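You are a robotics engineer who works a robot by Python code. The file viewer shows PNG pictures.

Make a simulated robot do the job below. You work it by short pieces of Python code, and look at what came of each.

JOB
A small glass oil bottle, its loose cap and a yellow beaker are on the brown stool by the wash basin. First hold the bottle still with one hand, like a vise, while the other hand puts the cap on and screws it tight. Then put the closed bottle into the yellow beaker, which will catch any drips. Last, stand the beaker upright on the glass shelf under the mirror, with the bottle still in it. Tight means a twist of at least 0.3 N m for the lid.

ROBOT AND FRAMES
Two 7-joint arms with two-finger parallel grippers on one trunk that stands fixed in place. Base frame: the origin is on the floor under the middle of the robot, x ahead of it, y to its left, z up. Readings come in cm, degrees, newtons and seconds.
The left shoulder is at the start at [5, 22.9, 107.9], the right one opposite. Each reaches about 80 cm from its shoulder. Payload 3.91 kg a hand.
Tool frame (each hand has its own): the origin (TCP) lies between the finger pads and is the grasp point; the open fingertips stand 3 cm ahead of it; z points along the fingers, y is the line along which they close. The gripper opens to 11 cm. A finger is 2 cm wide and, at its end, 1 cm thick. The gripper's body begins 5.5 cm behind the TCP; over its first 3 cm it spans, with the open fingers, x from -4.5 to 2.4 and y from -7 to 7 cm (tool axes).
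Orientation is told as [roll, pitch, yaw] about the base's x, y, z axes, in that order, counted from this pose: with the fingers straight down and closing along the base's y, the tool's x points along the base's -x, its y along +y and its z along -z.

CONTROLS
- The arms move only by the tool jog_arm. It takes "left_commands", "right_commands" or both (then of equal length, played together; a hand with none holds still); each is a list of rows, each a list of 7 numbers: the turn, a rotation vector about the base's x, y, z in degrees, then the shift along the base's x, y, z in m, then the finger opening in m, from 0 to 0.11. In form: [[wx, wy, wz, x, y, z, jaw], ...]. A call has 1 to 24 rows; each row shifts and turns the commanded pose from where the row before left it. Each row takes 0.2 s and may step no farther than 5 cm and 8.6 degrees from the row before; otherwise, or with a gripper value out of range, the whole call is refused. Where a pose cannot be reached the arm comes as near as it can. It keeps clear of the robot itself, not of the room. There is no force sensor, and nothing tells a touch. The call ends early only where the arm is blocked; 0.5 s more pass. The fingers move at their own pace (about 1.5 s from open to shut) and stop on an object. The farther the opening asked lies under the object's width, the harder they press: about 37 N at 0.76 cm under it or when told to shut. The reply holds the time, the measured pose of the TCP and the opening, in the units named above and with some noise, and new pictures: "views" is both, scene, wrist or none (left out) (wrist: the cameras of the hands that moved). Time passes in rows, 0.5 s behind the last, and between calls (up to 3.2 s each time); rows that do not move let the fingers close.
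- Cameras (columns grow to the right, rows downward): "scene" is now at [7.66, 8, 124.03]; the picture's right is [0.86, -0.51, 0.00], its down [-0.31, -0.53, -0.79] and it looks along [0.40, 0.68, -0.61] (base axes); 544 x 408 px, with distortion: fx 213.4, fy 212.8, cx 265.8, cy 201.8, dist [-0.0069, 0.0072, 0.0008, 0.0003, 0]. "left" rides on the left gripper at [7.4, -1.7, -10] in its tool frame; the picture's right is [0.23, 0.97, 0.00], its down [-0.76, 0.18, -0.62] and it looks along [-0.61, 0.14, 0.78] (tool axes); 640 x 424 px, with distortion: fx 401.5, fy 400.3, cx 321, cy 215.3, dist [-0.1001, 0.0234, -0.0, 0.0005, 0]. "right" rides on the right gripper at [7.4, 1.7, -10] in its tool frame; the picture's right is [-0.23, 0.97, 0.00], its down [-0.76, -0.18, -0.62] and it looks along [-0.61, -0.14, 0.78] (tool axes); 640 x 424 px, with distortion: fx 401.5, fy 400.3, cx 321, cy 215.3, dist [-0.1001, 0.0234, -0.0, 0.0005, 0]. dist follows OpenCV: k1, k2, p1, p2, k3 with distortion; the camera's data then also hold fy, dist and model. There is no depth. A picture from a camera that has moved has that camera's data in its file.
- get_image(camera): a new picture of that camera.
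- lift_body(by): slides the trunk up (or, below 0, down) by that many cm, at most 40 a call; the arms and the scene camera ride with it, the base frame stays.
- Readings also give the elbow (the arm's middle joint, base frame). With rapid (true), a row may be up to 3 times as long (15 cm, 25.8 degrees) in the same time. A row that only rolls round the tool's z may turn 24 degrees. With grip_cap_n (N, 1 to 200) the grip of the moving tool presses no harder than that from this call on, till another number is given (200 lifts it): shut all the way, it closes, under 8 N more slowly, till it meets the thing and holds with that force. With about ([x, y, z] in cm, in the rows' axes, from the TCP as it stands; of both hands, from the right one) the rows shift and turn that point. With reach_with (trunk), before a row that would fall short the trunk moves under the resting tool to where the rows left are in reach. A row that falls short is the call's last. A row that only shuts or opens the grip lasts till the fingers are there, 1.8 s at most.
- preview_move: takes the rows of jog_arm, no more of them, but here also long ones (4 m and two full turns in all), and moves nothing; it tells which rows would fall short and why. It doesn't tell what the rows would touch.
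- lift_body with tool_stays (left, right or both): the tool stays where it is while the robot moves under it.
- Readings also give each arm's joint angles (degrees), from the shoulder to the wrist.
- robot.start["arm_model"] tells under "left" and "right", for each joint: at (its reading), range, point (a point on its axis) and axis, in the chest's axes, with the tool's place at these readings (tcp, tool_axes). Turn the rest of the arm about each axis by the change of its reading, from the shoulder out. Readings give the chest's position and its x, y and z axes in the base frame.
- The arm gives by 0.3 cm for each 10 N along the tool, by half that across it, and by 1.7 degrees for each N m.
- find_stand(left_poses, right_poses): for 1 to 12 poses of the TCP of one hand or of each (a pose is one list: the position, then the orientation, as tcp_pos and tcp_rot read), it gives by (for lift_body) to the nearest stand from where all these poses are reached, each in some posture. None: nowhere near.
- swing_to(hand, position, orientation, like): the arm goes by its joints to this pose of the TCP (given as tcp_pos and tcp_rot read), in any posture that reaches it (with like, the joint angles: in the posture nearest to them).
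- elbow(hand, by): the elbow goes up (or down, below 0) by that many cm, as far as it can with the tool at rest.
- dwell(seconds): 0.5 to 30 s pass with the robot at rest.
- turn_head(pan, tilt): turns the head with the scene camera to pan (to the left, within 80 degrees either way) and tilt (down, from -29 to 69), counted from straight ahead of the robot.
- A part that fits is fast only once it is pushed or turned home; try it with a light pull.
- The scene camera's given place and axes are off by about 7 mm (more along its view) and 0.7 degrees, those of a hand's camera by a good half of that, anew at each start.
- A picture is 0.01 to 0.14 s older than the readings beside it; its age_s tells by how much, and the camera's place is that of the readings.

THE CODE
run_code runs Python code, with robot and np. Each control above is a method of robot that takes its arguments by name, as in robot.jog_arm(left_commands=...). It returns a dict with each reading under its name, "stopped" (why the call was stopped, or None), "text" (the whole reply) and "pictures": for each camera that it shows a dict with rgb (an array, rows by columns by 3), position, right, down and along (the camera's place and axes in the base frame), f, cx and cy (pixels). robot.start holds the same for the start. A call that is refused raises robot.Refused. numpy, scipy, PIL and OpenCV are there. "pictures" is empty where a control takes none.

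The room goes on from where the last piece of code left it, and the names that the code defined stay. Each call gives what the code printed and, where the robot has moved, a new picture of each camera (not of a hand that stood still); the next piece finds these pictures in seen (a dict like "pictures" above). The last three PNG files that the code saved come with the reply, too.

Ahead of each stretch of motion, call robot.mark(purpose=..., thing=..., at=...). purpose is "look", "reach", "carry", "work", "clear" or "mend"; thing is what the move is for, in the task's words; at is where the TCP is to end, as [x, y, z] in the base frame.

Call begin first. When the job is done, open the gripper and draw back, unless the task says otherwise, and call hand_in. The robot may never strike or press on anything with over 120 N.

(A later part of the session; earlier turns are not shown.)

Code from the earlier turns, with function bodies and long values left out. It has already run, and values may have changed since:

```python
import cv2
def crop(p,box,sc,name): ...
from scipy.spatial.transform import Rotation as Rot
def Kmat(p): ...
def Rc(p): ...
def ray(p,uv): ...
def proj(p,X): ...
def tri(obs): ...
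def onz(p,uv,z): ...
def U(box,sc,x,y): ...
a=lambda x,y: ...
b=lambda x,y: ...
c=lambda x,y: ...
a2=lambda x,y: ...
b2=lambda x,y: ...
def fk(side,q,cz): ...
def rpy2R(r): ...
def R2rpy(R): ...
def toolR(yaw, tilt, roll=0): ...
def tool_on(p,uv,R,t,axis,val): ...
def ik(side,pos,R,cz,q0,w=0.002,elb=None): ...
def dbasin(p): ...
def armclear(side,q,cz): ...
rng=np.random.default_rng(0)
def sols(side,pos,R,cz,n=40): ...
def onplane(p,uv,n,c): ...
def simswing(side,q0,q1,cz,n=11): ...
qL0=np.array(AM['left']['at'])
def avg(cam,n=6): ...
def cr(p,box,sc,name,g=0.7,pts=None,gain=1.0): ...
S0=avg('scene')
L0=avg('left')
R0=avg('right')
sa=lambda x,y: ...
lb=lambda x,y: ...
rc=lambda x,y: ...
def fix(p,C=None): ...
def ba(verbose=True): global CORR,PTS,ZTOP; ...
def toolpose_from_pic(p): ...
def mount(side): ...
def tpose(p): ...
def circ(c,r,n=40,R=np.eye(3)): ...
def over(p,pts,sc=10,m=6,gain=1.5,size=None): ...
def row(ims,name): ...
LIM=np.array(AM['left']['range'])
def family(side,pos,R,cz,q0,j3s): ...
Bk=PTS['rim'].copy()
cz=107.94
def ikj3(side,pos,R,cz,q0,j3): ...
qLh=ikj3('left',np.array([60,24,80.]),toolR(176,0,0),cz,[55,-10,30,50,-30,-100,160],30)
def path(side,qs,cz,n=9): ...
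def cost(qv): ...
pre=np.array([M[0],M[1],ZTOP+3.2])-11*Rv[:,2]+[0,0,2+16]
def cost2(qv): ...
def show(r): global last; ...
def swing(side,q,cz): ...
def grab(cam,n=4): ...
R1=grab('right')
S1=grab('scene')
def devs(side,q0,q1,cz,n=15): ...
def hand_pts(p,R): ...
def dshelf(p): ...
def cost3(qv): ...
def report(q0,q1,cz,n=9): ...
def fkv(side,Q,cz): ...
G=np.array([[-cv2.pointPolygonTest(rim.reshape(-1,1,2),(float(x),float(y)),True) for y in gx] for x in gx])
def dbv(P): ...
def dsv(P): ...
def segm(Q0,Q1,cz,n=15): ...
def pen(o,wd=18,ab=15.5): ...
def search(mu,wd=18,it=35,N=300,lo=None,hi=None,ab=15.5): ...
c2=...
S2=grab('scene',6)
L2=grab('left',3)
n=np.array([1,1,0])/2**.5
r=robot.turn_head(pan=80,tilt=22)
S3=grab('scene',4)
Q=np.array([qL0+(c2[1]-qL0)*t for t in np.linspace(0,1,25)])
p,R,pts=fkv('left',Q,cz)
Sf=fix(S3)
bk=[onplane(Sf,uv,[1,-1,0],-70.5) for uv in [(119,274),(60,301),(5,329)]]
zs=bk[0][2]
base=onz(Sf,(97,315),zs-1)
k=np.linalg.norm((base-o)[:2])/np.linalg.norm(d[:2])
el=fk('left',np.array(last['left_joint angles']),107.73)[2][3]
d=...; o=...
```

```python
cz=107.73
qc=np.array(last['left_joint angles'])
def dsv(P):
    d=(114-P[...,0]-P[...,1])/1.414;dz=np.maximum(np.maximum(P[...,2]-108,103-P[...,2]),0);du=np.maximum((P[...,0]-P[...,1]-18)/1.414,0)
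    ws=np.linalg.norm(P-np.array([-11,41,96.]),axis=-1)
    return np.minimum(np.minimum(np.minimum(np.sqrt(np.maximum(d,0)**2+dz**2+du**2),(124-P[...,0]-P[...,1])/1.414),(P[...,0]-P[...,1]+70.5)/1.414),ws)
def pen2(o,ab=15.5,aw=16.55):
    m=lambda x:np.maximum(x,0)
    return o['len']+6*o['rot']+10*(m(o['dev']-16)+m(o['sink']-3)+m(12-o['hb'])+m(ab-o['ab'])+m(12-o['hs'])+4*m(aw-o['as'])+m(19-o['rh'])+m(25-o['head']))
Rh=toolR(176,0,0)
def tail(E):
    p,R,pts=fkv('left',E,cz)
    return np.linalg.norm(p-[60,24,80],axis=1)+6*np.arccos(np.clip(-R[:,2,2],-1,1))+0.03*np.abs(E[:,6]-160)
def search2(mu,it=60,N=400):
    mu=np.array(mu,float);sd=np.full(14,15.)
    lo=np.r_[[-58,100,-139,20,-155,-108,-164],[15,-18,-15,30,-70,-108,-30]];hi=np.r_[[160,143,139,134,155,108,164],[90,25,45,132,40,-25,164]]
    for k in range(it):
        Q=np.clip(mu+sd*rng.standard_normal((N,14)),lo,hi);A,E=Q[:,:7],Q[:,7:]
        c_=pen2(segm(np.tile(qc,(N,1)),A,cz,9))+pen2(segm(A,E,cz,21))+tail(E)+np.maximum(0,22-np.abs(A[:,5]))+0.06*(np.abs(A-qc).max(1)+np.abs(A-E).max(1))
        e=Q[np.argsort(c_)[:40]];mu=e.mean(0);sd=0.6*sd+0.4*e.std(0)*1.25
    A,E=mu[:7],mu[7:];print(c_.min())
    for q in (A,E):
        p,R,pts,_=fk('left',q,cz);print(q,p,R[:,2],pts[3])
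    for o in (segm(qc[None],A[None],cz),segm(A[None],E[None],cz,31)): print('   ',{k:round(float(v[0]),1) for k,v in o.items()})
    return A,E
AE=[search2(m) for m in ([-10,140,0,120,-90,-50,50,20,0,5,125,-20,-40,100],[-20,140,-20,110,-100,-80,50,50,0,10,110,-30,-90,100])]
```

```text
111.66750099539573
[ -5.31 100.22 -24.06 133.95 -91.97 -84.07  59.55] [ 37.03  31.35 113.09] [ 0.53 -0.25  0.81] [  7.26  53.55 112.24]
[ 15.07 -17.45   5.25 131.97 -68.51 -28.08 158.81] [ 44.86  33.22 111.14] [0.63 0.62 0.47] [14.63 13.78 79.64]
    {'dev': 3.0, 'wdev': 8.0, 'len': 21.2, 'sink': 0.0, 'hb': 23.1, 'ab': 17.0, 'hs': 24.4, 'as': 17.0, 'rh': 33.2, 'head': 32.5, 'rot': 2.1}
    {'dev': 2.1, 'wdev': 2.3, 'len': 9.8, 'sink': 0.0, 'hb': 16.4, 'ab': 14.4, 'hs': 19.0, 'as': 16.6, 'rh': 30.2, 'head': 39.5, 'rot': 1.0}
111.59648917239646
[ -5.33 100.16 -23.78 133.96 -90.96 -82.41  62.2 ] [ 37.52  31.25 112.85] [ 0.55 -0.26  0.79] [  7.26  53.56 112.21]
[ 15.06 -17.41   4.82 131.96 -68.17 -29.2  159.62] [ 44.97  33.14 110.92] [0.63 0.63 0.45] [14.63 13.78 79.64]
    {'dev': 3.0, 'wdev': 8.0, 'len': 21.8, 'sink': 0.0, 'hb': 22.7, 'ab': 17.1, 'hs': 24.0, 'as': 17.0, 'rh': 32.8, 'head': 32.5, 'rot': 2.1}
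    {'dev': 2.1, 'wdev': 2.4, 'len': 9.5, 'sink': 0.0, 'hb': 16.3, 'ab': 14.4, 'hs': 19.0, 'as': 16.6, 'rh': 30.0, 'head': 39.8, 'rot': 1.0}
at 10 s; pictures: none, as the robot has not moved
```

```python
print(Rot.from_matrix(fk('left',qc,cz)[1]@rpy2R(last['left_tcp_rot']).T).magnitude()*57.3, fk('left',qc,cz)[0])
arc=fkv('left',np.array([[-66,j2,0,90,0,0,0] for j2 in np.linspace(90,147,12)]+[[j1,147,0,90,0,0,0] for j1 in np.linspace(-66,0,8)],float),cz)[2][:,3]
def uniq(E):
    w=fkv('left',E,cz)[2][:,5];return np.maximum(0,33-np.linalg.norm(w[:,None]-arc[None],axis=2).min(1))
def search3(mu,it=60,N=400,direct=False,aw=16.55,ab=15):
    mu=np.array(mu,float);sd=np.full(14,15.)
    lo=np.r_[[-58,120,-139,20,-155,-108,-164],[-10,-18,-25,30,-90,-108,-30]];hi=np.r_[[160,143,139,134,155,108,164],[90,25,45,132,60,-25,164]]
    for k in range(it):
        Q=np.clip(mu+sd*rng.standard_normal((N,14)),lo,hi);A,E=Q[:,:7],Q[:,7:]
        if direct: A=np.tile(qc,(N,1));c_=0
        else: c_=pen2(segm(np.tile(qc,(N,1)),A,cz,9),ab,16.9)+np.maximum(0,22-np.abs(A[:,5]))
        c_=c_+pen2(segm(A,E,cz,21),ab,aw)+tail(E)+10*uniq(E)+0.06*(np.abs(A-qc).max(1)+np.abs(A-E).max(1))
        e=Q[np.argsort(c_)[:40]];mu=e.mean(0);sd=0.6*sd+0.4*e.std(0)*1.25
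    A,E=(qc if direct else mu[:7]),mu[7:];print(c_.min(),uniq(E[None]))
    for q in (A,E):
        p,R,pts,_=fk('left',q,cz);print(q,p,R[:,2],pts[3])
    for o in (segm(qc[None],A[None],cz),segm(A[None],E[None],cz,31)): print('   ',{k:round(float(v[0]),1) for k,v in o.items()})
    return A,E
m0=[-10,135,-10,125,-90,-60,50,15,-10,5,105,-40,-40,120]
D1=search3(m0,direct=True);D2=search3(m0)
```

```text
0.049865996956566495 [ 25.68  30.11 129.23]
169.82810824458258 [0.]
[  27.2  142.7  -12.8   96.9 -160.2  -97.3   16.7] [ 25.68  30.11 129.23] [ 0.09 -0.85 -0.51] [ -4.41  42.04 130.32]
[ -4.19  25.   -22.37 132.   -89.96 -58.55 151.52] [ 41.29  27.54 100.84] [0.72 0.43 0.54] [ 4.77 35.31 79.25]
    {'dev': 0.0, 'wdev': 0.0, 'len': 0.0, 'sink': 0.0, 'hb': 41.8, 'ab': 54.4, 'hs': 35.0, 'as': 17.0, 'rh': 53.0, 'head': 35.8, 'rot': 0.0}
    {'dev': 5.8, 'wdev': 17.2, 'len': 35.4, 'sink': 0.0, 'hb': 12.1, 'ab': 12.2, 'hs': 19.4, 'as': 15.4, 'rh': 18.9, 'head': 35.3, 'rot': 3.0}
102.02664313411945 [0.]
[   1.64  121.6   -29.28  133.84 -106.5   -71.02   62.15] [ 35.93  24.83 112.55] [ 0.47 -0.76  0.45] [  6.31  49.82 123.18]
[ -3.64  -0.81 -16.6  131.83 -88.75 -45.19 161.29] [ 42.9   25.51 101.5 ] [0.74 0.53 0.4 ] [ 4.95 21.89 76.68]
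    {'dev': 2.1, 'wdev': 5.7, 'len': 20.9, 'sink': 0.0, 'hb': 22.4, 'ab': 22.4, 'hs': 27.7, 'as': 17.0, 'rh': 32.6, 'head': 32.3, 'rot': 1.3}
    {'dev': 2.3, 'wdev': 6.2, 'len': 14.2, 'sink': 0.0, 'hb': 13.1, 'ab': 15.1, 'hs': 25.3, 'as': 16.5, 'rh': 19.3, 'head': 35.9, 'rot': 1.6}
at 10 s; pictures: none, as the robot has not moved
```

```python
A,E=D2
E=E+np.array([6,4,0,0,0,0,0])
for a_,b_ in ((qc,E),(A,E),(E,qLh)):
    print({k:round(float(v[0]),1) for k,v in segm(a_[None],b_[None],cz,31).items()})
print(uniq(E[None]),fk('left',E,cz)[0])
robot.mark(purpose='reach',thing='cap',at=[60,24,80])
ok=False
try:
    r=swing('left',E,cz);show(r);ok=True
except robot.Refused as e: print('direct refused',e)
```

```text
{'dev': 6.6, 'wdev': 18.6, 'len': 33.8, 'sink': 0.0, 'hb': 16.2, 'ab': 12.1, 'hs': 19.0, 'as': 15.1, 'rh': 24.3, 'head': 35.5, 'rot': 3.1}
{'dev': 2.1, 'wdev': 5.9, 'len': 11.3, 'sink': 0.0, 'hb': 14.9, 'ab': 14.9, 'hs': 25.0, 'as': 16.5, 'rh': 21.9, 'head': 35.9, 'rot': 1.5}
{'dev': 15.2, 'wdev': 3.5, 'len': 47.4, 'sink': 0.3, 'hb': 0.4, 'ab': 16.3, 'hs': 12.1, 'as': 24.6, 'rh': 19.0, 'head': 42.3, 'rot': 2.2}
[1.74] [ 43.34  25.77 105.69]
direct refused it found no way there; nothing moved
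at 10 s; pictures: scene
```

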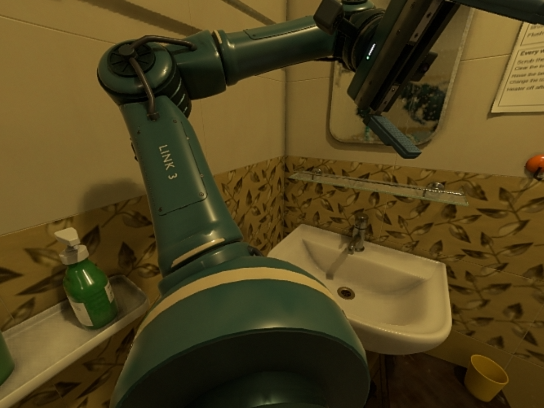

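```python
A,E=D2
try:
    r=swing('left',A,cz);show(r)
    qn=np.array(r['left_joint angles'])
    print({k:round(float(v[0]),1) for k,v in segm(qn[None],E[None],cz,31).items()})
    if r['stopped'] is None and np.abs(qn-A).max()<10:
        r=swing('left',E,cz);show(r)
except robot.Refused as e: print('refused',e)
```

```text
refused it found no way there; nothing moved
at 10 s; pictures: scene
```

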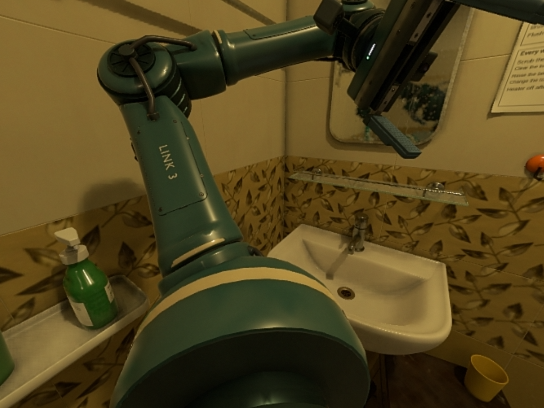

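```python
def rows_between(p0,R0_,p1,R1_,jaw,n=None,step=4.5,astep=8.0,ease=False):
    rv=Rot.from_matrix(R1_@R0_.T).as_rotvec(degrees=True);d=np.array(p1)-np.array(p0)
    if n is None: n=max(1,int(np.ceil(max(np.linalg.norm(d)/step,np.linalg.norm(rv)/astep))))
    w=np.ones(n)/n
    return [[float(x) for x in np.r_[rv*k,d*k/100,jaw]] for k in w]
pc,Rcur,_,_=fk('left',qc,cz)
for nm,q in (('A',A),('E',E),('t45',qL0+(c2[1]-qL0)*.45),('via',c2[1])):
    p,R,_,_=fk('left',q,cz)
    print(nm,robot.find_stand(left_poses=[[float(x) for x in np.r_[p,R2rpy(R)]]])['text'])
    print('   ',robot.preview_move(left_commands=rows_between(pc,Rcur,p,R,0.11))['text'])
# stretch left: needs j2 near 90
p=np.array([12,98,108.]);R=toolR(90,90,90)
for R in (toolR(80,80,0),toolR(80,80,90),toolR(80,80,180),toolR(80,80,-90)):
    print(robot.preview_move(left_commands=rows_between(pc,Rcur,p,R,0.11,n=20))['text'])
```

```text
A by: 0.0
    every row is in reach
E by: -10.0
    left hand would fall short: row 7, 8, 9, 10, 11, 12, 13, 14, 15, 16 (row 7: joint 4 at its end (1 is at the shoulder); short by 0.3 cm and 1.0 degrees; another posture of the arm reaches the last pose; with reach_with the robot looks for a place from which the rows are in reach)
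t45 by: 0.0
    every row is in reach
via by: 0.0
    every row is in reach
left hand would fall short: row 2, 3, 4, 5, 6, 7, 8, 9, 10, 11, 12, 13, 14, 15, 16, 17, 18, 19, 20 (row 2: joint 2, 5 at its end (1 is at the shoulder); short by 3.4 cm and 7.0 degrees; another posture of the arm reaches the last pose; with reach_with the robot looks for a place from which the rows are in reach)
left hand would fall short: row 2, 3, 4, 5, 6, 7, 8, 9, 10, 11, 12, 13, 14, 15, 16, 17, 18, 19, 20 (row 2: joint 2, 5 at its end (1 is at the shoulder); short by 3.7 cm and 7.0 degrees; another posture of the arm reaches the last pose; with reach_with the robot looks for a place from which the rows are in reach)
left hand would fall short: row 2, 3, 4, 5, 6, 7, 8, 9, 10, 11, 12, 13, 14, 15, 16, 17, 18, 19, 20 (row 2: joint 2, 5 at its end (1 is at the shoulder); short by 2.3 cm and 5.0 degrees; another posture of the arm reaches the last pose; with reach_with the robot looks for a place from which the rows are in reach)
left hand would fall short: row 3, 4, 5, 6, 7, 8, 9, 10, 11, 12, 13, 14, 15, 16, 17, 18, 19, 20 (row 3: joint 2, 5 at its end (1 is at the shoulder); short by 3.7 cm and 8.0 degrees; another posture of the arm reaches the last pose; with reach_with the robot looks for a place from which the rows are in reach)
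at 10 s; pictures: scene
```

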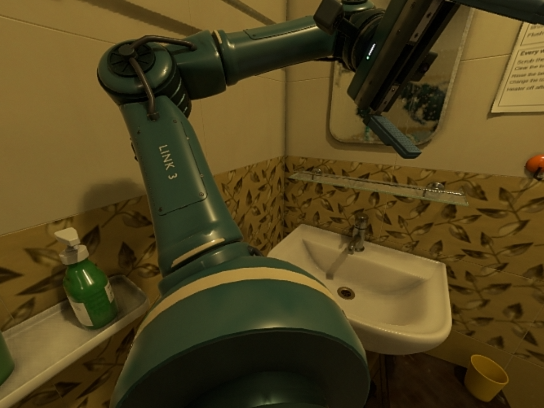

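```python
ok=False
for pos,yaw in (([54,16,92],170),([54,16,92],90),([54,16,92],0),([54,16,92],-90)):
    try:
        r=robot.swing_to(hand='left',position=pos,orientation=[0,0,yaw]);show(r);ok=True;break
    except robot.Refused as e: print(pos,yaw,'refused',e)
```

```text
t 15.8 stopped None
   left_tcp_pos [53.99, 16.04, 92.04]
   left_tcp_rot [0.1, 0.1, 170.1]
   left_finger_gap 11.0
   left_joint angles [94.0, 30.9, -91.0, 79.1, -86.7, 91.6, 38.2]
   left_elbow [32.85, 37.1, 109.92]
   right_tcp_pos [46.21, 15.04, 71.54]
   right_tcp_rot [1.1, 81.9, -122.6]
   right_finger_gap 11.01
   right_joint angles [46.7, 10.3, -97.0, 74.5, -75.3, -23.2, -49.8]
   right_elbow [27.23, -26.77, 86.84]
   trunk travel left (down, up) [-29.9, 20.4]
   chest position [0.1, -0.03, 108.09]
   head pan, tilt [79.9, 21.9]
at 16 s; pictures: scene, left
```

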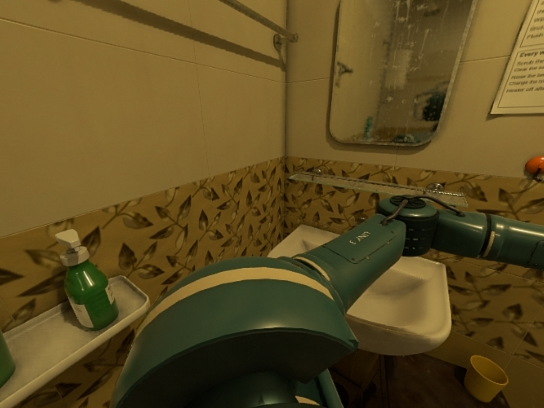

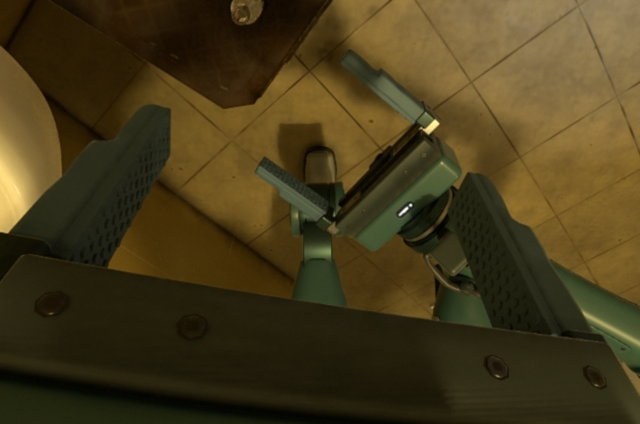

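```python
L3=grab('left',3);S4=grab('scene',6)
qc=np.array(last['left_joint angles'])
def fam(pos,R,cz,j3s,q0=None):
    q=np.array([100,20,-130,50,-70,55,100.] if q0 is None else q0)
    for j3 in j3s:
        q=ikj3('left',np.array(pos,float),R,cz,q,j3);p,_,pts,_=fk('left',q,cz)
        print('   ',np.round(q),'err',round(np.linalg.norm(p-pos),2),'elb',pts[3],'elbclr',round(dbasin(pts[3]),1),'clr',round(armclear('left',q,cz),1))
for cz_ in (91,94):
    print('cap',cz_);fam([60,24.3,52.0],toolR(312,0,0),cz_,[-145,-130,-110,-90],[90,15,-140,40,-60,55,160])
    print('bottle',cz_);fam([52.2,24.1,58.5],toolR(312,0,0),cz_,[-145,-130,-110,-90],[100,25,-140,80,-60,55,160])
    print('bottle high',cz_);fam([52.2,24.1,61],toolR(312,0,0),cz_,[-145,-130,-110,-90],[100,25,-140,80,-60,55,160])
for t,h,cz_ in ((40,42,86),(40,46,82),(38,40,84)):
    R=toolR(h,t,180);cc=np.array([Bk[0]+.7*np.cos(np.radians(h)),Bk[1]+.7*np.sin(np.radians(h)),56.9]);pos=cc-2.3*R[:,2]
    print('release',t,h,cz_);fam(pos,R,cz_,[-145,-120,-90],[90,15,-140,30,-80,35,75])
Rv=toolR(56,82,180);pg=np.array([52.2,24.1,51.9])-1.8*Rv[:,2]
for cz_ in (90,91,92,93):
    q=ikj3('right',pg,Rv,cz_,last['right_joint angles'],-97);print(cz_,np.round(q),np.linalg.norm(fk('right',q,cz_)[0]-pg))
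```

```text
cap 91
    [  86.   13. -145.   41.  -44.   54.  146.] err 0.0 elb [35.27 28.92 87.47] elbclr 9.9 clr 7.6
    [  83.   17. -130.   41.  -60.   58.  150.] err 0.0 elb [34.69 30.55 85.97] elbclr 8.1 clr 6.6
    [  77.   20. -110.   41.  -79.   65.  152.] err 0.0 elb [33.77 31.95 83.55] elbclr 6.3 clr 5.6
    [ 70.  22. -90.  41. -97.  71. 153.] err 0.0 elb [32.79 32.41 80.9 ] elbclr 6.0 clr 5.5
bottle 91
    [ 105.   27. -145.   81.  -62.   48.  167.] err 0.0 elb [32.56 35.94 96.94] elbclr 15.3 clr 6.9
    [  98.   34. -130.   81.  -75.   57.  172.] err 0.0 elb [31.51 38.9  93.53] elbclr 11.6 clr 5.2
    [  87.   39. -110.   81.  -89.   68.  174.] err 0.0 elb [30.12 41.06 88.84] elbclr 6.9 clr 3.0
    [  74.   41.  -90.   81. -100.   78.  173.] err 0.0 elb [28.77 41.71 84.2 ] elbclr 2.5 clr 1.0
bottle high 91
    [ 109.   28. -145.   83.  -61.   50.  167.] err 0.0 elb [31.97 36.33 98.58] elbclr 16.9 clr 7.9
    [ 102.   35. -130.   83.  -74.   59.  172.] err 0.0 elb [31.07 39.31 95.03] elbclr 13.1 clr 6.3
    [  90.   40. -110.   83.  -87.   70.  174.] err 0.0 elb [29.89 41.48 90.2 ] elbclr 8.2 clr 4.2
    [ 77.  42. -90.  83. -99.  80. 173.] err 0.0 elb [28.77 42.12 85.46] elbclr 3.6 clr 2.0
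cap 94
    [  81.   11. -145.   33.  -42.   54.  143.] err 0.0 elb [34.98 27.6  87.34] elbclr 11.0 clr 8.5
    [  78.   14. -130.   33.  -58.   58.  146.] err 0.0 elb [34.48 28.87 86.23] elbclr 9.6 clr 7.8
    [  73.   17. -110.   33.  -78.   63.  148.] err 0.0 elb [33.69 29.97 84.4 ] elbclr 8.3 clr 7.1
    [ 67.  18. -90.  33. -96.  68. 149.] err 0.0 elb [32.83 30.34 82.37] elbclr 7.9 clr 7.0
bottle 94
    [ 101.   26. -145.   78.  -62.   45.  167.] err 0.0 elb [33.19 35.37 97.88] elbclr 16.2 clr 7.2
    [  94.   33. -130.   78.  -76.   54.  172.] err 0.0 elb [31.99 38.27 94.66] elbclr 12.8 clr 5.7
    [  83.   38. -110.   78.  -90.   65.  173.] err 0.0 elb [30.36 40.42 90.17] elbclr 8.2 clr 3.7
    [  71.   40.  -90.   78. -102.   75.  172.] err 0.0 elb [28.78 41.08 85.69] elbclr 4.0 clr 2.0
bottle high 94
    [ 105.   27. -145.   80.  -62.   47.  167.] err 0.0 elb [32.67 35.86 99.61] elbclr 17.9 clr 8.2
    [  98.   34. -130.   80.  -76.   56.  172.] err 0.0 elb [31.6  38.8  96.22] elbclr 14.3 clr 6.7
    [  86.   39. -110.   80.  -89.   67.  174.] err 0.0 elb [30.16 40.96 91.56] elbclr 9.6 clr 4.9
    [  73.   41.  -90.   80. -101.   77.  173.] err 0.0 elb [28.78 41.61 86.95] elbclr 5.1 clr 2.9
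release 40 42 86
    [  88.   13. -145.   25.  -78.   44.   68.] err 0.0 elb [35.37 28.82 83.23] elbclr 8.4 clr 5.9
    [  84.   17. -120.   25. -102.   49.   68.] err 0.0 elb [34.92 30.11 81.79] elbclr 7.3 clr 5.1
    [  78.   18.  -90.   25. -128.   55.   64.] err 0.0 elb [34.39 30.69 79.61] elbclr 7.0 clr 4.7
release 40 46 82
    [  92.   13. -145.   27.  -78.   49.   70.] err 0.0 elb [35.5  28.79 81.68] elbclr 8.3 clr 6.2
    [  88.   17. -120.   27. -102.   55.   70.] err 0.0 elb [35.13 30.22 80.05] elbclr 7.1 clr 5.2
    [  82.   19.  -90.   27. -128.   61.   67.] err 0.0 elb [34.71 30.86 77.61] elbclr 6.7 clr 4.8
release 38 40 84
    [  91.   15. -145.   28.  -74.   45.   63.] err 0.0 elb [35.31 29.66 83.09] elbclr 7.7 clr 5.1
    [  87.   19. -120.   28.  -98.   51.   63.] err 0.0 elb [34.84 31.15 81.4 ] elbclr 6.4 clr 4.1
    [  80.   20.  -90.   28. -124.   57.   60.] err 0.0 elb [34.32 31.8  78.86] elbclr 6.0 clr 3.7
90 [  48.  -10.  -97.   42. -102.  -21.  -17.] 2.5071186036566007e-13
91 [  47.  -12.  -97.   38. -108.  -22.  -12.] 1.463066847408673e-12
92 [  46.  -14.  -97.   33. -114.  -24.   -6.] 2.1046774574570747e-10
93 [  45.  -17.  -97.   27. -121.  -25.    1.] 1.2985642344529727e-13
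at 16 s; pictures: none, as the robot has not moved
```

```python
def mask_from(p,poly):
    m=np.zeros(p['rgb'].shape[:2],np.uint8);cv2.fillPoly(m,[np.array(poly,np.int32)],1);return m
ims=[cr(R1,(0,0,300,200),3,None,gain=1.8),cr(L3,(0,20,120,260),3,None,gain=1.3)]
row(ims,'a.png')
row([cr(R0,(520,0,640,200),4,None,gain=1.),cr(L2,(540,260,640,360),5,None,gain=1.)],'b.png')
cr(S0,(240,150,360,270),8,'c.png',gain=1.3)
print(R1['position'],L3['position'],L2['position'])
```

```text
[42.59  6.8  80.07] [ 61.47  16.6  101.98] [ 17.65  36.83 136.48]
at 16 s; pictures: a.png, b.png, c.png
```

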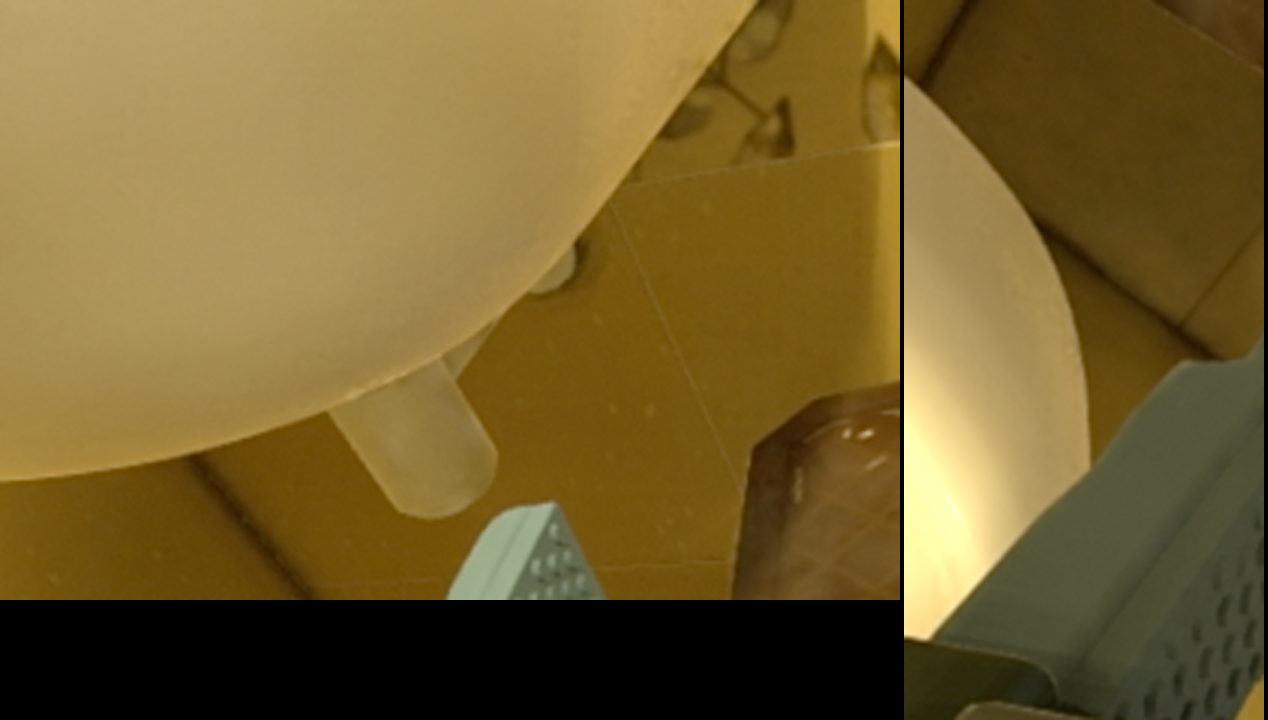

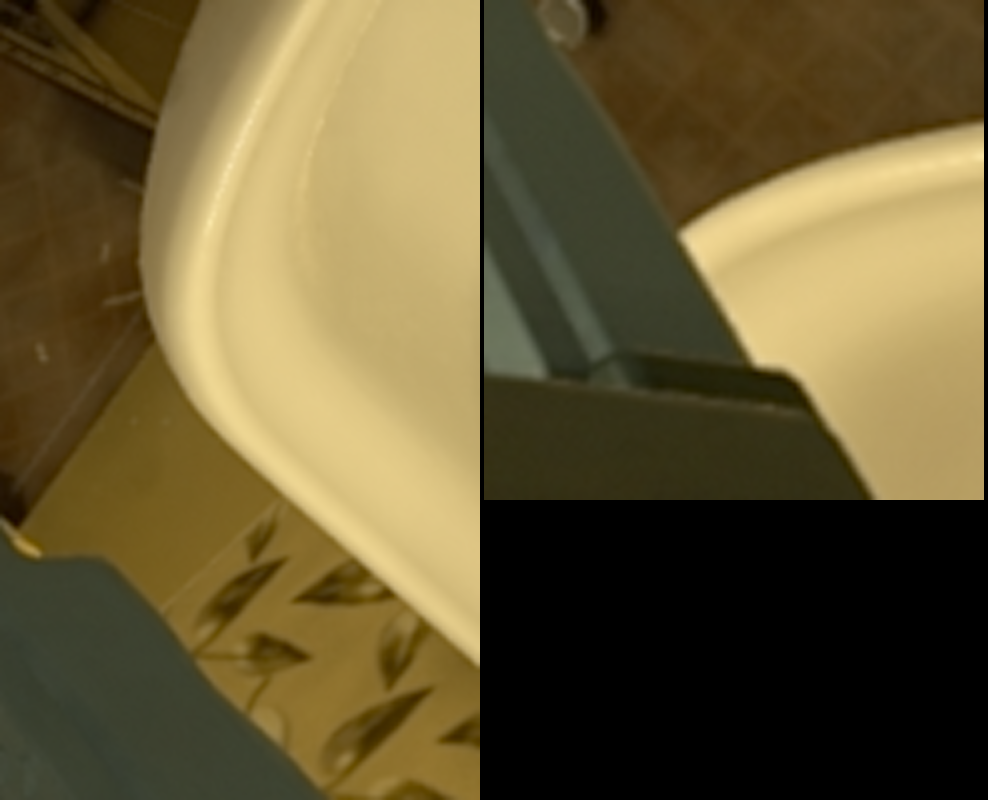

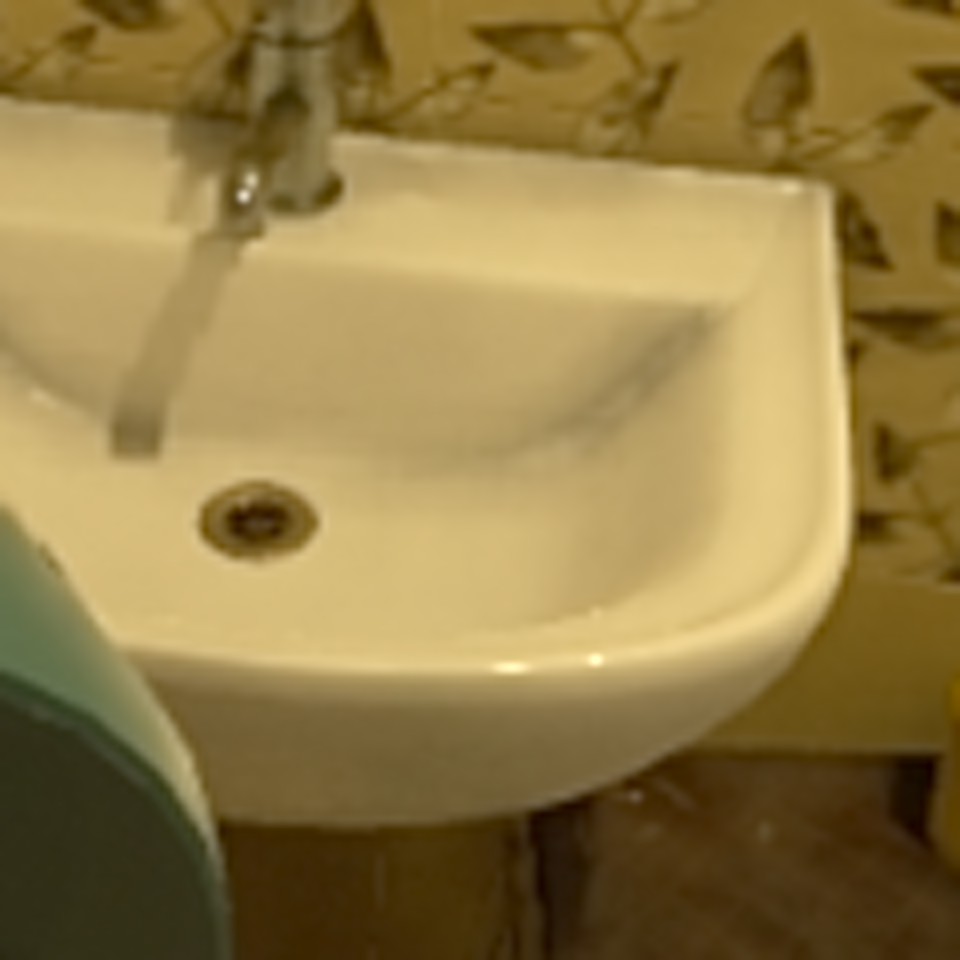

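```python
def P_(box,sc,l,dx=0): return [U(box,sc,x-dx,y) for x,y in l]
outs=[(R1,P_((0,0),3,[(0,481),(100,473),(200,452),(330,411),(440,356),(520,300),(600,212),(680,104),(760,0)])+[(640,0),(640,424),(0,424)]),
 (L3,P_((0,20),3,[(904,75),(950,116),(1000,172),(1040,232),(1070,310),(1085,380),(1090,470)],904)+[(300,177),(300,0),(0,0)]),
 (R0,P_((520,0),4,[(202,0),(180,55),(160,115),(145,180),(139,240),(145,300),(162,355),(200,415),(280,497),(380,582),(480,666)])+[(640,300),(400,300),(400,0)]),
 (L2,P_((540,260),5,[(680,233),(740,195),(800,167),(860,147),(920,132),(984,122)],484)+[(640,150),(579,150)]),
 (S0,P_((240,150),8,[(835,185),(842,320),(853,480),(848,570),(815,630),(760,695),(690,750),(600,792),(500,817),(380,826),(225,822)])+[(268,330),(450,330),(450,120),(344,120)]),
 (L0,P_((320,0),3,[(228,845),(130,728),(55,620),(22,565),(11,505),(22,445),(60,385),(130,305),(220,222),(320,155),(450,88),(580,45),(700,24),(780,20)])+[(580,0),(200,0),(200,330),(396,330)])]
xs=np.arange(15,78,.5);ys=np.arange(26,62,.5);zs_=np.arange(58,82.1,.5)
V=np.stack(np.meshgrid(xs,ys,zs_,indexing='ij'),-1).reshape(-1,3)
keep=(V[:,0]+V[:,1]<127)&(G[np.round(V[:,0]+30).astype(int),np.round(V[:,1]+30).astype(int)]<2.5)
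V=V[keep];keep=np.ones(len(V),bool)
for p,poly in outs:
    pf=fix(p);m=np.zeros((424*2,640*2),np.uint8);cv2.fillPoly(m,[np.round(np.array(poly)*2).astype(np.int32)],1)
    Xc=(V-pf['position'])@Rc(pf);okk=(Xc[:,2]>1)&(np.hypot(Xc[:,0],Xc[:,1])/Xc[:,2]<1.6)
    uv=np.round(proj(pf,V)*2).astype(int);okk&=(uv[:,0]>=0)&(uv[:,0]<1280)&(uv[:,1]>=0)&(uv[:,1]<848)
    hit=np.zeros(len(V),bool);hit[okk]=m[uv[okk,1],uv[okk,0]]>0;keep&=~hit
VB=V[keep]
for x in (30,35,40,45,50,55,60,65):
    print(x,[ (z,VB[(VB[:,0]==x)&(VB[:,2]==z),1].min() if ((VB[:,0]==x)&(VB[:,2]==z)).any() else None) for z in (82,80,78,76,74,72,70,67,64)].__repr__().replace('np.float64',''))
from scipy.spatial import cKDTree
KB=cKDTree(VB)
def armgap(q,cz):
    p,R,pts,ax=fk('left',q,cz);T=np.linspace(0,1,16)[:,None]
    up=pts[1]+(pts[3]-pts[1])*T;fo=pts[3]+(pts[5]-pts[3])*T
    ec=pts[3]+np.linspace(-2,2,3)[:,None]*ax[3]
    return np.round([KB.query(up)[0].min()-4.8,KB.query(ec)[0].min()-5.3,(KB.query(fo)[0]-np.where(T[:,0]<.33,4.6,3.9)).min(),KB.query(pts[5])[0]-5.5],1)
def fam(pos,R,cz,j3s,q0):
    q=np.array(q0,float)
    for j3 in j3s:
        q=ikj3('left',np.array(pos,float),R,cz,q,j3);p,_,pts,_=fk('left',q,cz)
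        print('   ',np.round(q),'err',round(np.linalg.norm(p-pos),2),'elb',pts[3],'gap',armgap(q,cz))
J=[-145,-130,-90,-45,-25,0,30]
print('cap');fam([60,24.3,52.0],toolR(312,0,0),92,J,[90,15,-140,40,-60,55,160])
print('bottle');fam([52.2,24.1,58.5],toolR(312,0,0),92,J,[100,25,-140,80,-60,55,160])
for t,h,cz_ in ((40,44,84),(44,50,82)):
    R=toolR(h,t,180);cc=np.array([Bk[0]+.7*np.cos(np.radians(h)),Bk[1]+.7*np.sin(np.radians(h)),56.9]);pos=cc-2.3*R[:,2]
    print('release',t,h,cz_);fam(pos,R,cz_,J,[90,15,-140,30,-80,35,75])
```

```text
30 [(82, (41.0)), (80, (42.0)), (78, (43.0)), (76, (44.0)), (74, (45.0)), (72, (46.0)), (70, (47.0)), (67, (48.0)), (64, (53.5))]
35 [(82, (38.0)), (80, (39.0)), (78, (39.5)), (76, (40.5)), (74, (41.5)), (72, (42.0)), (70, (43.0)), (67, (45.5)), (64, (49.0))]
40 [(82, (36.0)), (80, (36.5)), (78, (37.0)), (76, (38.0)), (74, (38.5)), (72, (39.5)), (70, (41.0)), (67, (43.0)), (64, (46.0))]
45 [(82, (35.0)), (80, (35.0)), (78, (35.5)), (76, (36.0)), (74, (37.0)), (72, (38.5)), (70, (40.0)), (67, (42.0)), (64, (45.5))]
50 [(82, (36.0)), (80, (36.0)), (78, (36.5)), (76, (37.0)), (74, (37.5)), (72, (38.5)), (70, (40.5)), (67, (43.5)), (64, (48.0))]
55 [(82, (40.0)), (80, (39.5)), (78, (39.5)), (76, (39.5)), (74, (40.0)), (72, (40.5)), (70, (41.0)), (67, (47.0)), (64, (53.0))]
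60 [(82, (45.0)), (80, (44.5)), (78, (44.0)), (76, (44.0)), (74, (44.0)), (72, (44.5)), (70, (44.5)), (67, (51.5)), (64, (58.0))]
65 [(82, (50.0)), (80, (49.5)), (78, (49.0)), (76, (49.0)), (74, (49.0)), (72, (49.0)), (70, (49.0)), (67, (49.0)), (64, None)]
cap
    [  85.   13. -145.   39.  -43.   54.  145.] err 0.0 elb [35.22 28.53 87.49] gap [ 5.3  3.1  3.4 10.7]
    [  81.   16. -130.   39.  -59.   58.  149.] err 0.0 elb [34.65 30.06 86.1 ] gap [ 3.5  1.6  2.3 10.7]
    [ 69.  20. -90.  39. -97.  70. 151.] err 0.0 elb [32.8  31.81 81.39] gap [ 1.7  1.   1.6 10.7]
    [  56.   15.  -45.   39. -136.   83.  145.] err 0.0 elb [30.86 29.6  76.13] gap [ 5.8  3.5  4.6 10.7]
    [  52.   10.  -25.   39. -155.   87.  139.] err 0.0 elb [30.29 27.29 74.5 ] gap [ 8.5  6.1  6.6 10.7]
    [  50.    1.   -0.   39. -179.   89.  131.] err 0.0 elb [30.06 23.68 73.65] gap [12.   9.8  8.5 10.7]
    [  53.   -8.   30.   39. -208.   86.  121.] err 0.0 elb [30.57 19.39 74.71] gap [15.1 13.6 10.1 10.7]
bottle
    [ 104.   27. -145.   80.  -62.   47.  167.] err 0.0 elb [32.78 35.77 97.27] gap [10.8  8.8  3.2  6.4]
    [  97.   33. -130.   80.  -76.   56.  172.] err 0.0 elb [31.68 38.7  93.91] gap [7.2 5.  1.4 6.4]
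    [  73.   41.  -90.   80. -101.   77.  172.] err 0.0 elb [28.78 41.51 84.7 ] gap [-2.1 -4.3 -3.2  6.4]
    [  46.   31.  -45.   80. -129.   99.  162.] err 0.0 elb [25.67 37.87 74.29] gap [2.6 0.3 1.8 6.4]
    [  38.   21.  -25.   80. -147.  108.  152.] err 0.0 elb [24.49 33.05 70.04] gap [8.3 6.  5.1 6.4]
    [  34.    2.    0.   80. -178.  114.  132.] err 0.0 elb [23.9  23.87 67.36] gap [16.7 14.6  7.6  6.4]
    [  40.  -20.   30.   80. -215.  107.  107.] err 0.0 elb [25.14 13.   70.52] gap [22.4 22.7  8.   6.4]
release 40 44 84
    [  90.   13. -145.   27.  -78.   47.   69.] err 0.0 elb [35.45 28.88 82.55] gap [3.3 1.4 1.6 8.7]
    [  88.   16. -130.   27.  -93.   50.   70.] err 0.0 elb [35.2  29.81 81.68] gap [2.5 1.3 1.1 8.7]
    [  80.   19.  -90.   27. -128.   58.   66.] err 0.0 elb [34.53 30.9  78.61] gap [2.4 1.3 1.  8.7]
    [  70.   15.  -45.   27. -166.   64.   56.] err 0.0 elb [34.04 29.53 75.17] gap [4.9 2.7 2.7 8.7]
    [  68.   11.  -25.   27. -183.   64.   51.] err 0.0 elb [33.98 28.14 74.12] gap [6.4 4.2 3.9 8.7]
    [  67.    6.    0.   27. -205.   63.   45.] err 0.0 elb [34.09 25.99 73.55] gap [8.4 6.2 5.1 8.7]
    [  68.   -1.   30.   27. -232.   58.   38.] err 0.0 elb [34.46 23.4  74.15] gap [10.3  8.8  6.3  8.7]
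release 44 50 82
    [  91.   12. -145.   27.  -85.   51.   79.] err 0.0 elb [35.63 28.03 81.16] gap [ 4.   2.3  2.9 10.4]
    [  89.   14. -130.   27.  -99.   55.   79.] err 0.0 elb [35.41 28.99 80.26] gap [ 3.3  2.2  2.3 10.4]
    [  81.   17.  -90.   27. -134.   63.   74.] err 0.0 elb [34.81 30.12 77.09] gap [ 3.5  2.2  2.2 10.4]
    [  71.   13.  -45.   27. -172.   67.   64.] err 0.0 elb [34.33 28.71 73.56] gap [ 6.   3.8  4.  10.4]
    [  69.   10.  -25.   27. -190.   67.   59.] err 0.0 elb [34.25 27.27 72.49] gap [ 7.6  5.2  5.3 10.4]
    [  67.    4.   -0.   27. -212.   65.   53.] err 0.0 elb [34.31 25.06 71.93] gap [ 9.7  7.5  6.9 10.4]
    [  69.   -3.   30.   27. -240.   60.   47.] err 0.0 elb [34.6  22.41 72.58] gap [11.6 10.1  8.1 10.4]
at 16 s; pictures: none, as the robot has not moved
```

```python
robot.mark(purpose='reach',thing='cap',at=[60,24.3,82])
r=robot.elbow(hand='left',by=-17);show(r)
CMD={'left':[np.array([54,16,92.]),toolR(170,0,0)],'right':[pre.copy(),Rv.copy()]}
def smooth_w(n):
    if n<4: return np.ones(n)/n
    t=np.linspace(0,1,n+1);w=np.minimum(1,np.minimum(np.arange(1,n+1),np.arange(n,0,-1))/2.5);return w/w.sum()
def mkrows(side,p1,R1_,jaw,n=None,v=4.0,w=8.0,rv=None):
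    p0,R0_=CMD[side]
    if rv is None: rv=Rot.from_matrix(R1_@R0_.T).as_rotvec(degrees=True)
    d=np.array(p1,float)-p0
    if n is None:
        n=1
        while smooth_w(n).max()*np.linalg.norm(d)>v or smooth_w(n).max()*np.linalg.norm(rv)>w: n+=1
    return [[float(x) for x in np.r_[rv*k,d*k/100,jaw]] for k in smooth_w(n)]
def apply(side,rows):
    p,R=CMD[side]
    for x in rows: R=Rot.from_rotvec(x[:3],degrees=True).as_matrix()@R;p=p+100*np.array(x[3:6])
    CMD[side]=[p,R]
rows=mkrows('left',[60,24.3,82],toolR(310,0,0),0.05)
print(len(rows),robot.preview_move(left_commands=rows)['text'])
```

```text
t 17.4 stopped None
   left_tcp_pos [53.98, 16.04, 92.02]
   left_tcp_rot [0.2, 0.1, 170.0]
   left_finger_gap 11.0
   left_joint angles [70.0, 23.4, -51.0, 79.0, -116.0, 114.6, 33.4]
   left_elbow [32.72, 33.87, 99.25]
   left hand out of reach, approached as far as the arm can row 1
   right_tcp_pos [46.19, 15.05, 71.54]
   right_tcp_rot [0.8, 81.9, -122.8]
   right_finger_gap 11.01
   right_joint angles [47.1, 10.3, -97.3, 74.8, -74.7, -23.5, -50.0]
   right_elbow [27.41, -26.6, 86.89]
   trunk travel left (down, up) [-29.9, 20.4]
   chest position [-0.02, -0.06, 107.95]
   head pan, tilt [79.9, 21.9]
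20 every row is in reach
at 17 s; pictures: scene
```

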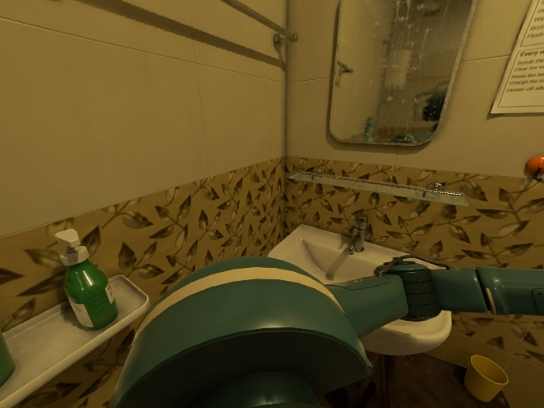

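```python
qb=np.array(last['left_joint angles'])
def minnorm(side,q,rows,cz,W=np.ones(7)):
    q=np.array(q,float);p,R,_,_=fk(side,q,cz)
    for x in rows:
        R=Rot.from_rotvec(x[:3],degrees=True).as_matrix()@R;p=p+100*np.array(x[3:6])
        for it in range(4):
            pp,RR_,pts,ax=fk(side,q,cz);J=np.vstack([np.cross(ax,pp-pts).T,ax.T*30])
            e=np.r_[p-pp,Rot.from_matrix(R@RR_.T).as_rotvec()*30]
            q=q+np.degrees(W*(np.linalg.pinv(J*W)@e))
    return q
print('min-norm prediction',np.round(minnorm('left',qb,rows,107.95)))
r=robot.jog_arm(left_commands=rows,views='none');apply('left',rows);show(r)
```

```text
min-norm prediction [  60.   18.  -34.   57. -140.  105.  147.]
t 21.8 stopped None
   left_tcp_pos [59.88, 24.37, 82.07]
   left_tcp_rot [-0.2, 0.2, -50.3]
   left_finger_gap 4.96
   left_joint angles [69.2, 26.3, -60.4, 56.8, -116.4, 95.7, 154.1]
   left_elbow [31.98, 35.27, 98.99]
   right_tcp_pos [46.2, 15.04, 71.54]
   right_tcp_rot [1.1, 81.9, -122.6]
   right_finger_gap 11.01
   right_joint angles [46.9, 10.2, -97.3, 74.4, -75.3, -23.5, -49.4]
   right_elbow [27.44, -26.5, 86.84]
   left joints allow a turn about the tool's z of [330.0, -20.0]
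   trunk travel left (down, up) [-29.9, 20.4]
   chest position [-0.06, -0.05, 108.24]
   head pan, tilt [79.9, 21.9]
at 22 s; pictures: scene, left
```

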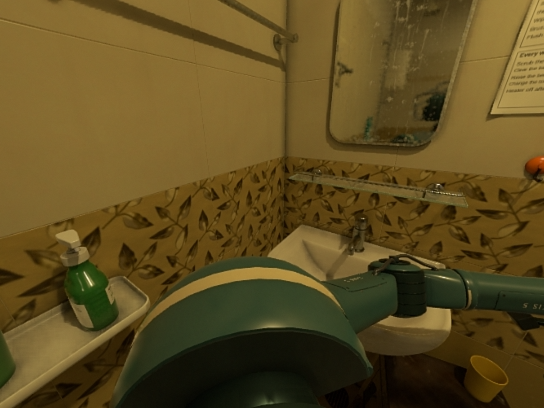

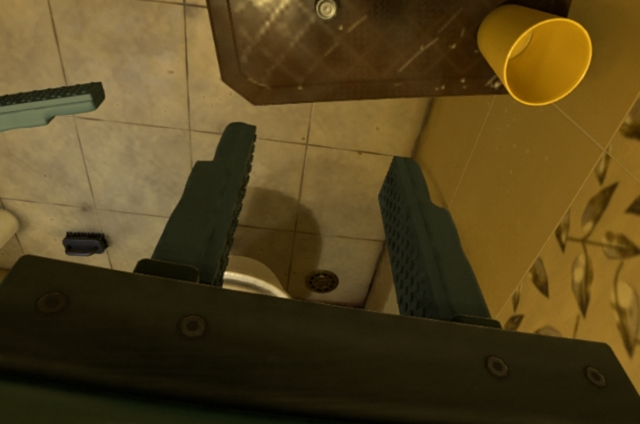

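```python
L4=grab('left',4)
qa=np.array(last['left_joint angles']);print('actual',qa)
for W in ([1,1,1,1,1,1,1],[1,1,1,1,1,1,10],[1,1,1,1,3,3,3],[3,3,3,3,1,1,1]):
    print(W,np.round(minnorm('left',qb,rows,107.95,np.array(W,float)),1))
mid=LIM.mean(1);half=(LIM[:,1]-LIM[:,0])/2
def simpull(q,rows,cz,grad,k,side='left',sub=1):
    q=np.array(q,float);p,R,_,_=fk(side,q,cz)
    for x in rows:
        R=Rot.from_rotvec(x[:3],degrees=True).as_matrix()@R;p=p+100*np.array(x[3:6])
        for it in range(3):
            pp,RR_,pts,ax=fk(side,q,cz);J=np.vstack([np.cross(ax,pp-pts).T,ax.T*30]);Jp=np.linalg.pinv(J)
            e=np.r_[p-pp,Rot.from_matrix(R@RR_.T).as_rotvec()*30]
            q=q+np.degrees(Jp@e)+(k*(np.eye(7)-Jp@J)@grad(q) if it==0 else 0)
    return q
for nm,g in (('mid',lambda q:mid-q),('midnorm',lambda q:(mid-q)*(100/half)**2),('start',lambda q:qL0-q),('ref',lambda q:qb-q)):
    for k in (0.02,0.05,0.2,1): print(nm,k,np.round(simpull(qb,rows,107.95,g,k),1))
print('right canonical under mid',[np.round(simpull(last['right_joint angles'],[[0]*7]*30,107.95,g,0.5,'right'),1) for g in (lambda q:mid-q,lambda q:(mid-q)*(100/half)**2)])
print('left canonical under mid',[np.round(simpull([94,30.9,-91,79.1,-86.7,91.6,38.2],[[0]*7]*30,107.95,g,0.5),1) for g in (lambda q:mid-q,lambda q:(mid-q)*(100/half)**2)])
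```

```text
actual [  69.2   26.3  -60.4   56.8 -116.4   95.7  154.1]
[1, 1, 1, 1, 1, 1, 1] [  59.7   18.4  -34.3   57.3 -140.3  105.4  146.7]
[1, 1, 1, 1, 1, 1, 10] [  65.7   24.3  -51.7   57.3 -123.9   99.1  152.5]
[1, 1, 1, 1, 3, 3, 3] [  64.8   23.7  -49.5   57.3 -125.9  100.   151.9]
[3, 3, 3, 3, 1, 1, 1] [  55.9   10.7  -17.4   57.3 -158.4  109.8  138.9]
mid 0.02 [  65.6   24.3  -51.5   57.3 -124.1   99.2  152.5]
mid 0.05 [  72.5   27.9  -67.9   57.3 -110.5   92.7  155.8]
mid 0.2 [ 81.1  29.6 -86.5  57.3 -96.1  84.9 157.7]
mid 1 [ 81.6  29.6 -87.7  57.3 -95.2  84.4 157.7]
midnorm 0.02 [  63.8   22.8  -46.6   57.3 -128.4  101.1  151.1]
midnorm 0.05 [  69.4   26.6  -60.9   57.3 -116.1   95.5  154.6]
midnorm 0.2 [ 80.9  29.6 -86.3  57.3 -96.3  85.  157.7]
midnorm 1 [ 82.5  29.6 -89.5  57.3 -93.9  83.6 157.8]
start 0.02 [  58.7   16.8  -30.4   57.3 -144.2  106.6  145.1]
start 0.05 [  57.8   15.3  -27.    57.3 -147.8  107.5  143.6]
start 0.2 [  57.1   13.8  -23.8   57.3 -151.2  108.4  142.1]
start 1 [  57.4   14.5  -25.2   57.3 -149.7  108.   142.8]
ref 0.02 [  59.7   18.3  -34.    57.3 -140.5  105.4  146.6]
ref 0.05 [  59.6   18.1  -33.7   57.3 -140.8  105.5  146.5]
ref 0.2 [  59.4   17.8  -32.9   57.3 -141.6  105.8  146.2]
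ref 1 [  59.3   17.8  -32.9   57.3 -141.7  105.8  146.2]
right canonical under mid [array([ 33.9,   9.6, -77.7,  74.4, -84.9, -10.5, -57.1]), array([ 34.3,   9.7, -78.2,  74.4, -84.7, -10.8, -57. ])]
left canonical under mid [array([ 91.7,  30.9, -87.4,  79.1, -89.1,  93.6,  38.3]), array([ 93.5,  30.9, -90.2,  79.1, -87.2,  92. ,  38.2])]
at 22 s; pictures: none, as the robot has not moved
```

```python
robot.mark(purpose='reach',thing='cap and oil bottle',at=[60,24.3,66])
r=robot.elbow(hand='left',by=-8);show(r)
q=np.array(r['left_joint angles']);gaps=[armgap(q,z).min() for z in np.linspace(108,92,9)];print(gaps)
if min(gaps)>2.5:
    r=robot.lift_body(by=-16);show(r)
    r=robot.turn_head(pan=25,tilt=45);show(r)
```

```text
t 23.4 stopped None
   left_tcp_pos [59.88, 24.32, 82.07]
   left_tcp_rot [0.0, 0.2, -49.8]
   left_finger_gap 4.96
   left_joint angles [56.0, 10.0, -16.3, 57.2, -159.8, 110.4, 138.5]
   left_elbow [31.69, 27.83, 92.24]
   right_tcp_pos [46.19, 15.05, 71.54]
   right_tcp_rot [1.2, 81.9, -122.5]
   right_finger_gap 11.01
   right_joint angles [47.2, 10.5, -97.2, 75.2, -74.0, -23.4, -50.8]
   right_elbow [27.24, -26.53, 86.73]
   trunk travel left (down, up) [-29.9, 20.4]
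   chest position [-0.01, 0.05, 107.83]
   head pan, tilt [79.9, 21.9]
[np.float64(9.1), np.float64(7.6), np.float64(6.2), np.float64(5.1), np.float64(4.3), np.float64(3.8), np.float64(3.8), np.float64(4.1), np.float64(4.7)]
t 25.9 stopped None
   left_tcp_pos [60.05, 24.3, 66.07]
   left_tcp_rot [0.1, 0.2, -49.8]
   left_finger_gap 4.96
   left_joint angles [55.6, 9.4, -14.9, 57.3, -161.4, 110.5, 137.8]
   left_elbow [31.19, 27.26, 76.15]
   right_tcp_pos [46.23, 15.04, 55.42]
   right_tcp_rot [0.9, 82.0, -122.9]
   right_finger_gap 11.01
   right_joint angles [47.1, 10.5, -97.4, 75.0, -74.6, -23.5, -50.1]
   right_elbow [27.54, -26.51, 70.77]
   trunk travel left (down, up) [-13.9, 36.4]
   chest position [0.03, -0.05, 91.99]
   head pan, tilt [79.9, 21.9]
t 27.5 stopped None
   left_tcp_pos [60.04, 24.3, 66.03]
   left_tcp_rot [0.1, 0.2, -49.8]
   left_finger_gap 4.96
   left_joint angles [55.6, 9.4, -15.0, 57.3, -161.4, 110.5, 137.8]
   left_elbow [31.19, 27.26, 76.15]
   right_tcp_pos [46.2, 15.06, 55.39]
   right_tcp_rot [1.0, 81.9, -122.8]
   right_finger_gap 11.01
   right_joint angles [47.0, 10.5, -97.4, 74.9, -74.7, -23.5, -50.1]
   right_elbow [27.54, -26.51, 70.77]
   trunk travel left (down, up) [-13.9, 36.4]
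   chest position [0.02, -0.05, 91.99]
   head pan, tilt [25.0, 45.0]
at 28 s; pictures: scene, right, left
```

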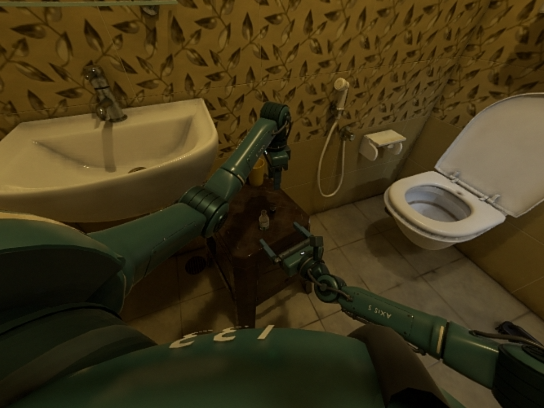

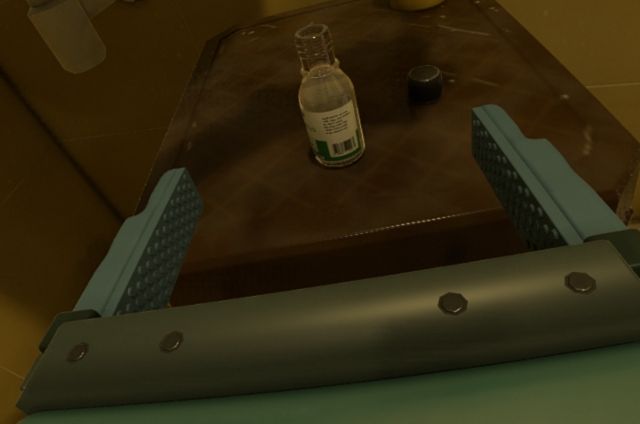

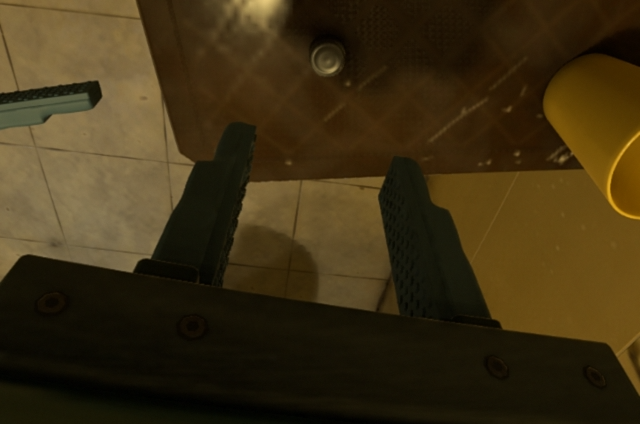

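```python
R2=grab('right',6);L5=grab('left',6);S5=grab('scene',6)
cr(R2,(270,10,470,180),6,'a.png',gain=2.2)
cr(L5,(260,0,580,200),4,'b.png',gain=2.2)
cr(L4,(270,0,610,125),4,'c.png',gain=2.0)
```

```text
at 28 s; pictures: a.png, b.png, c.png
```

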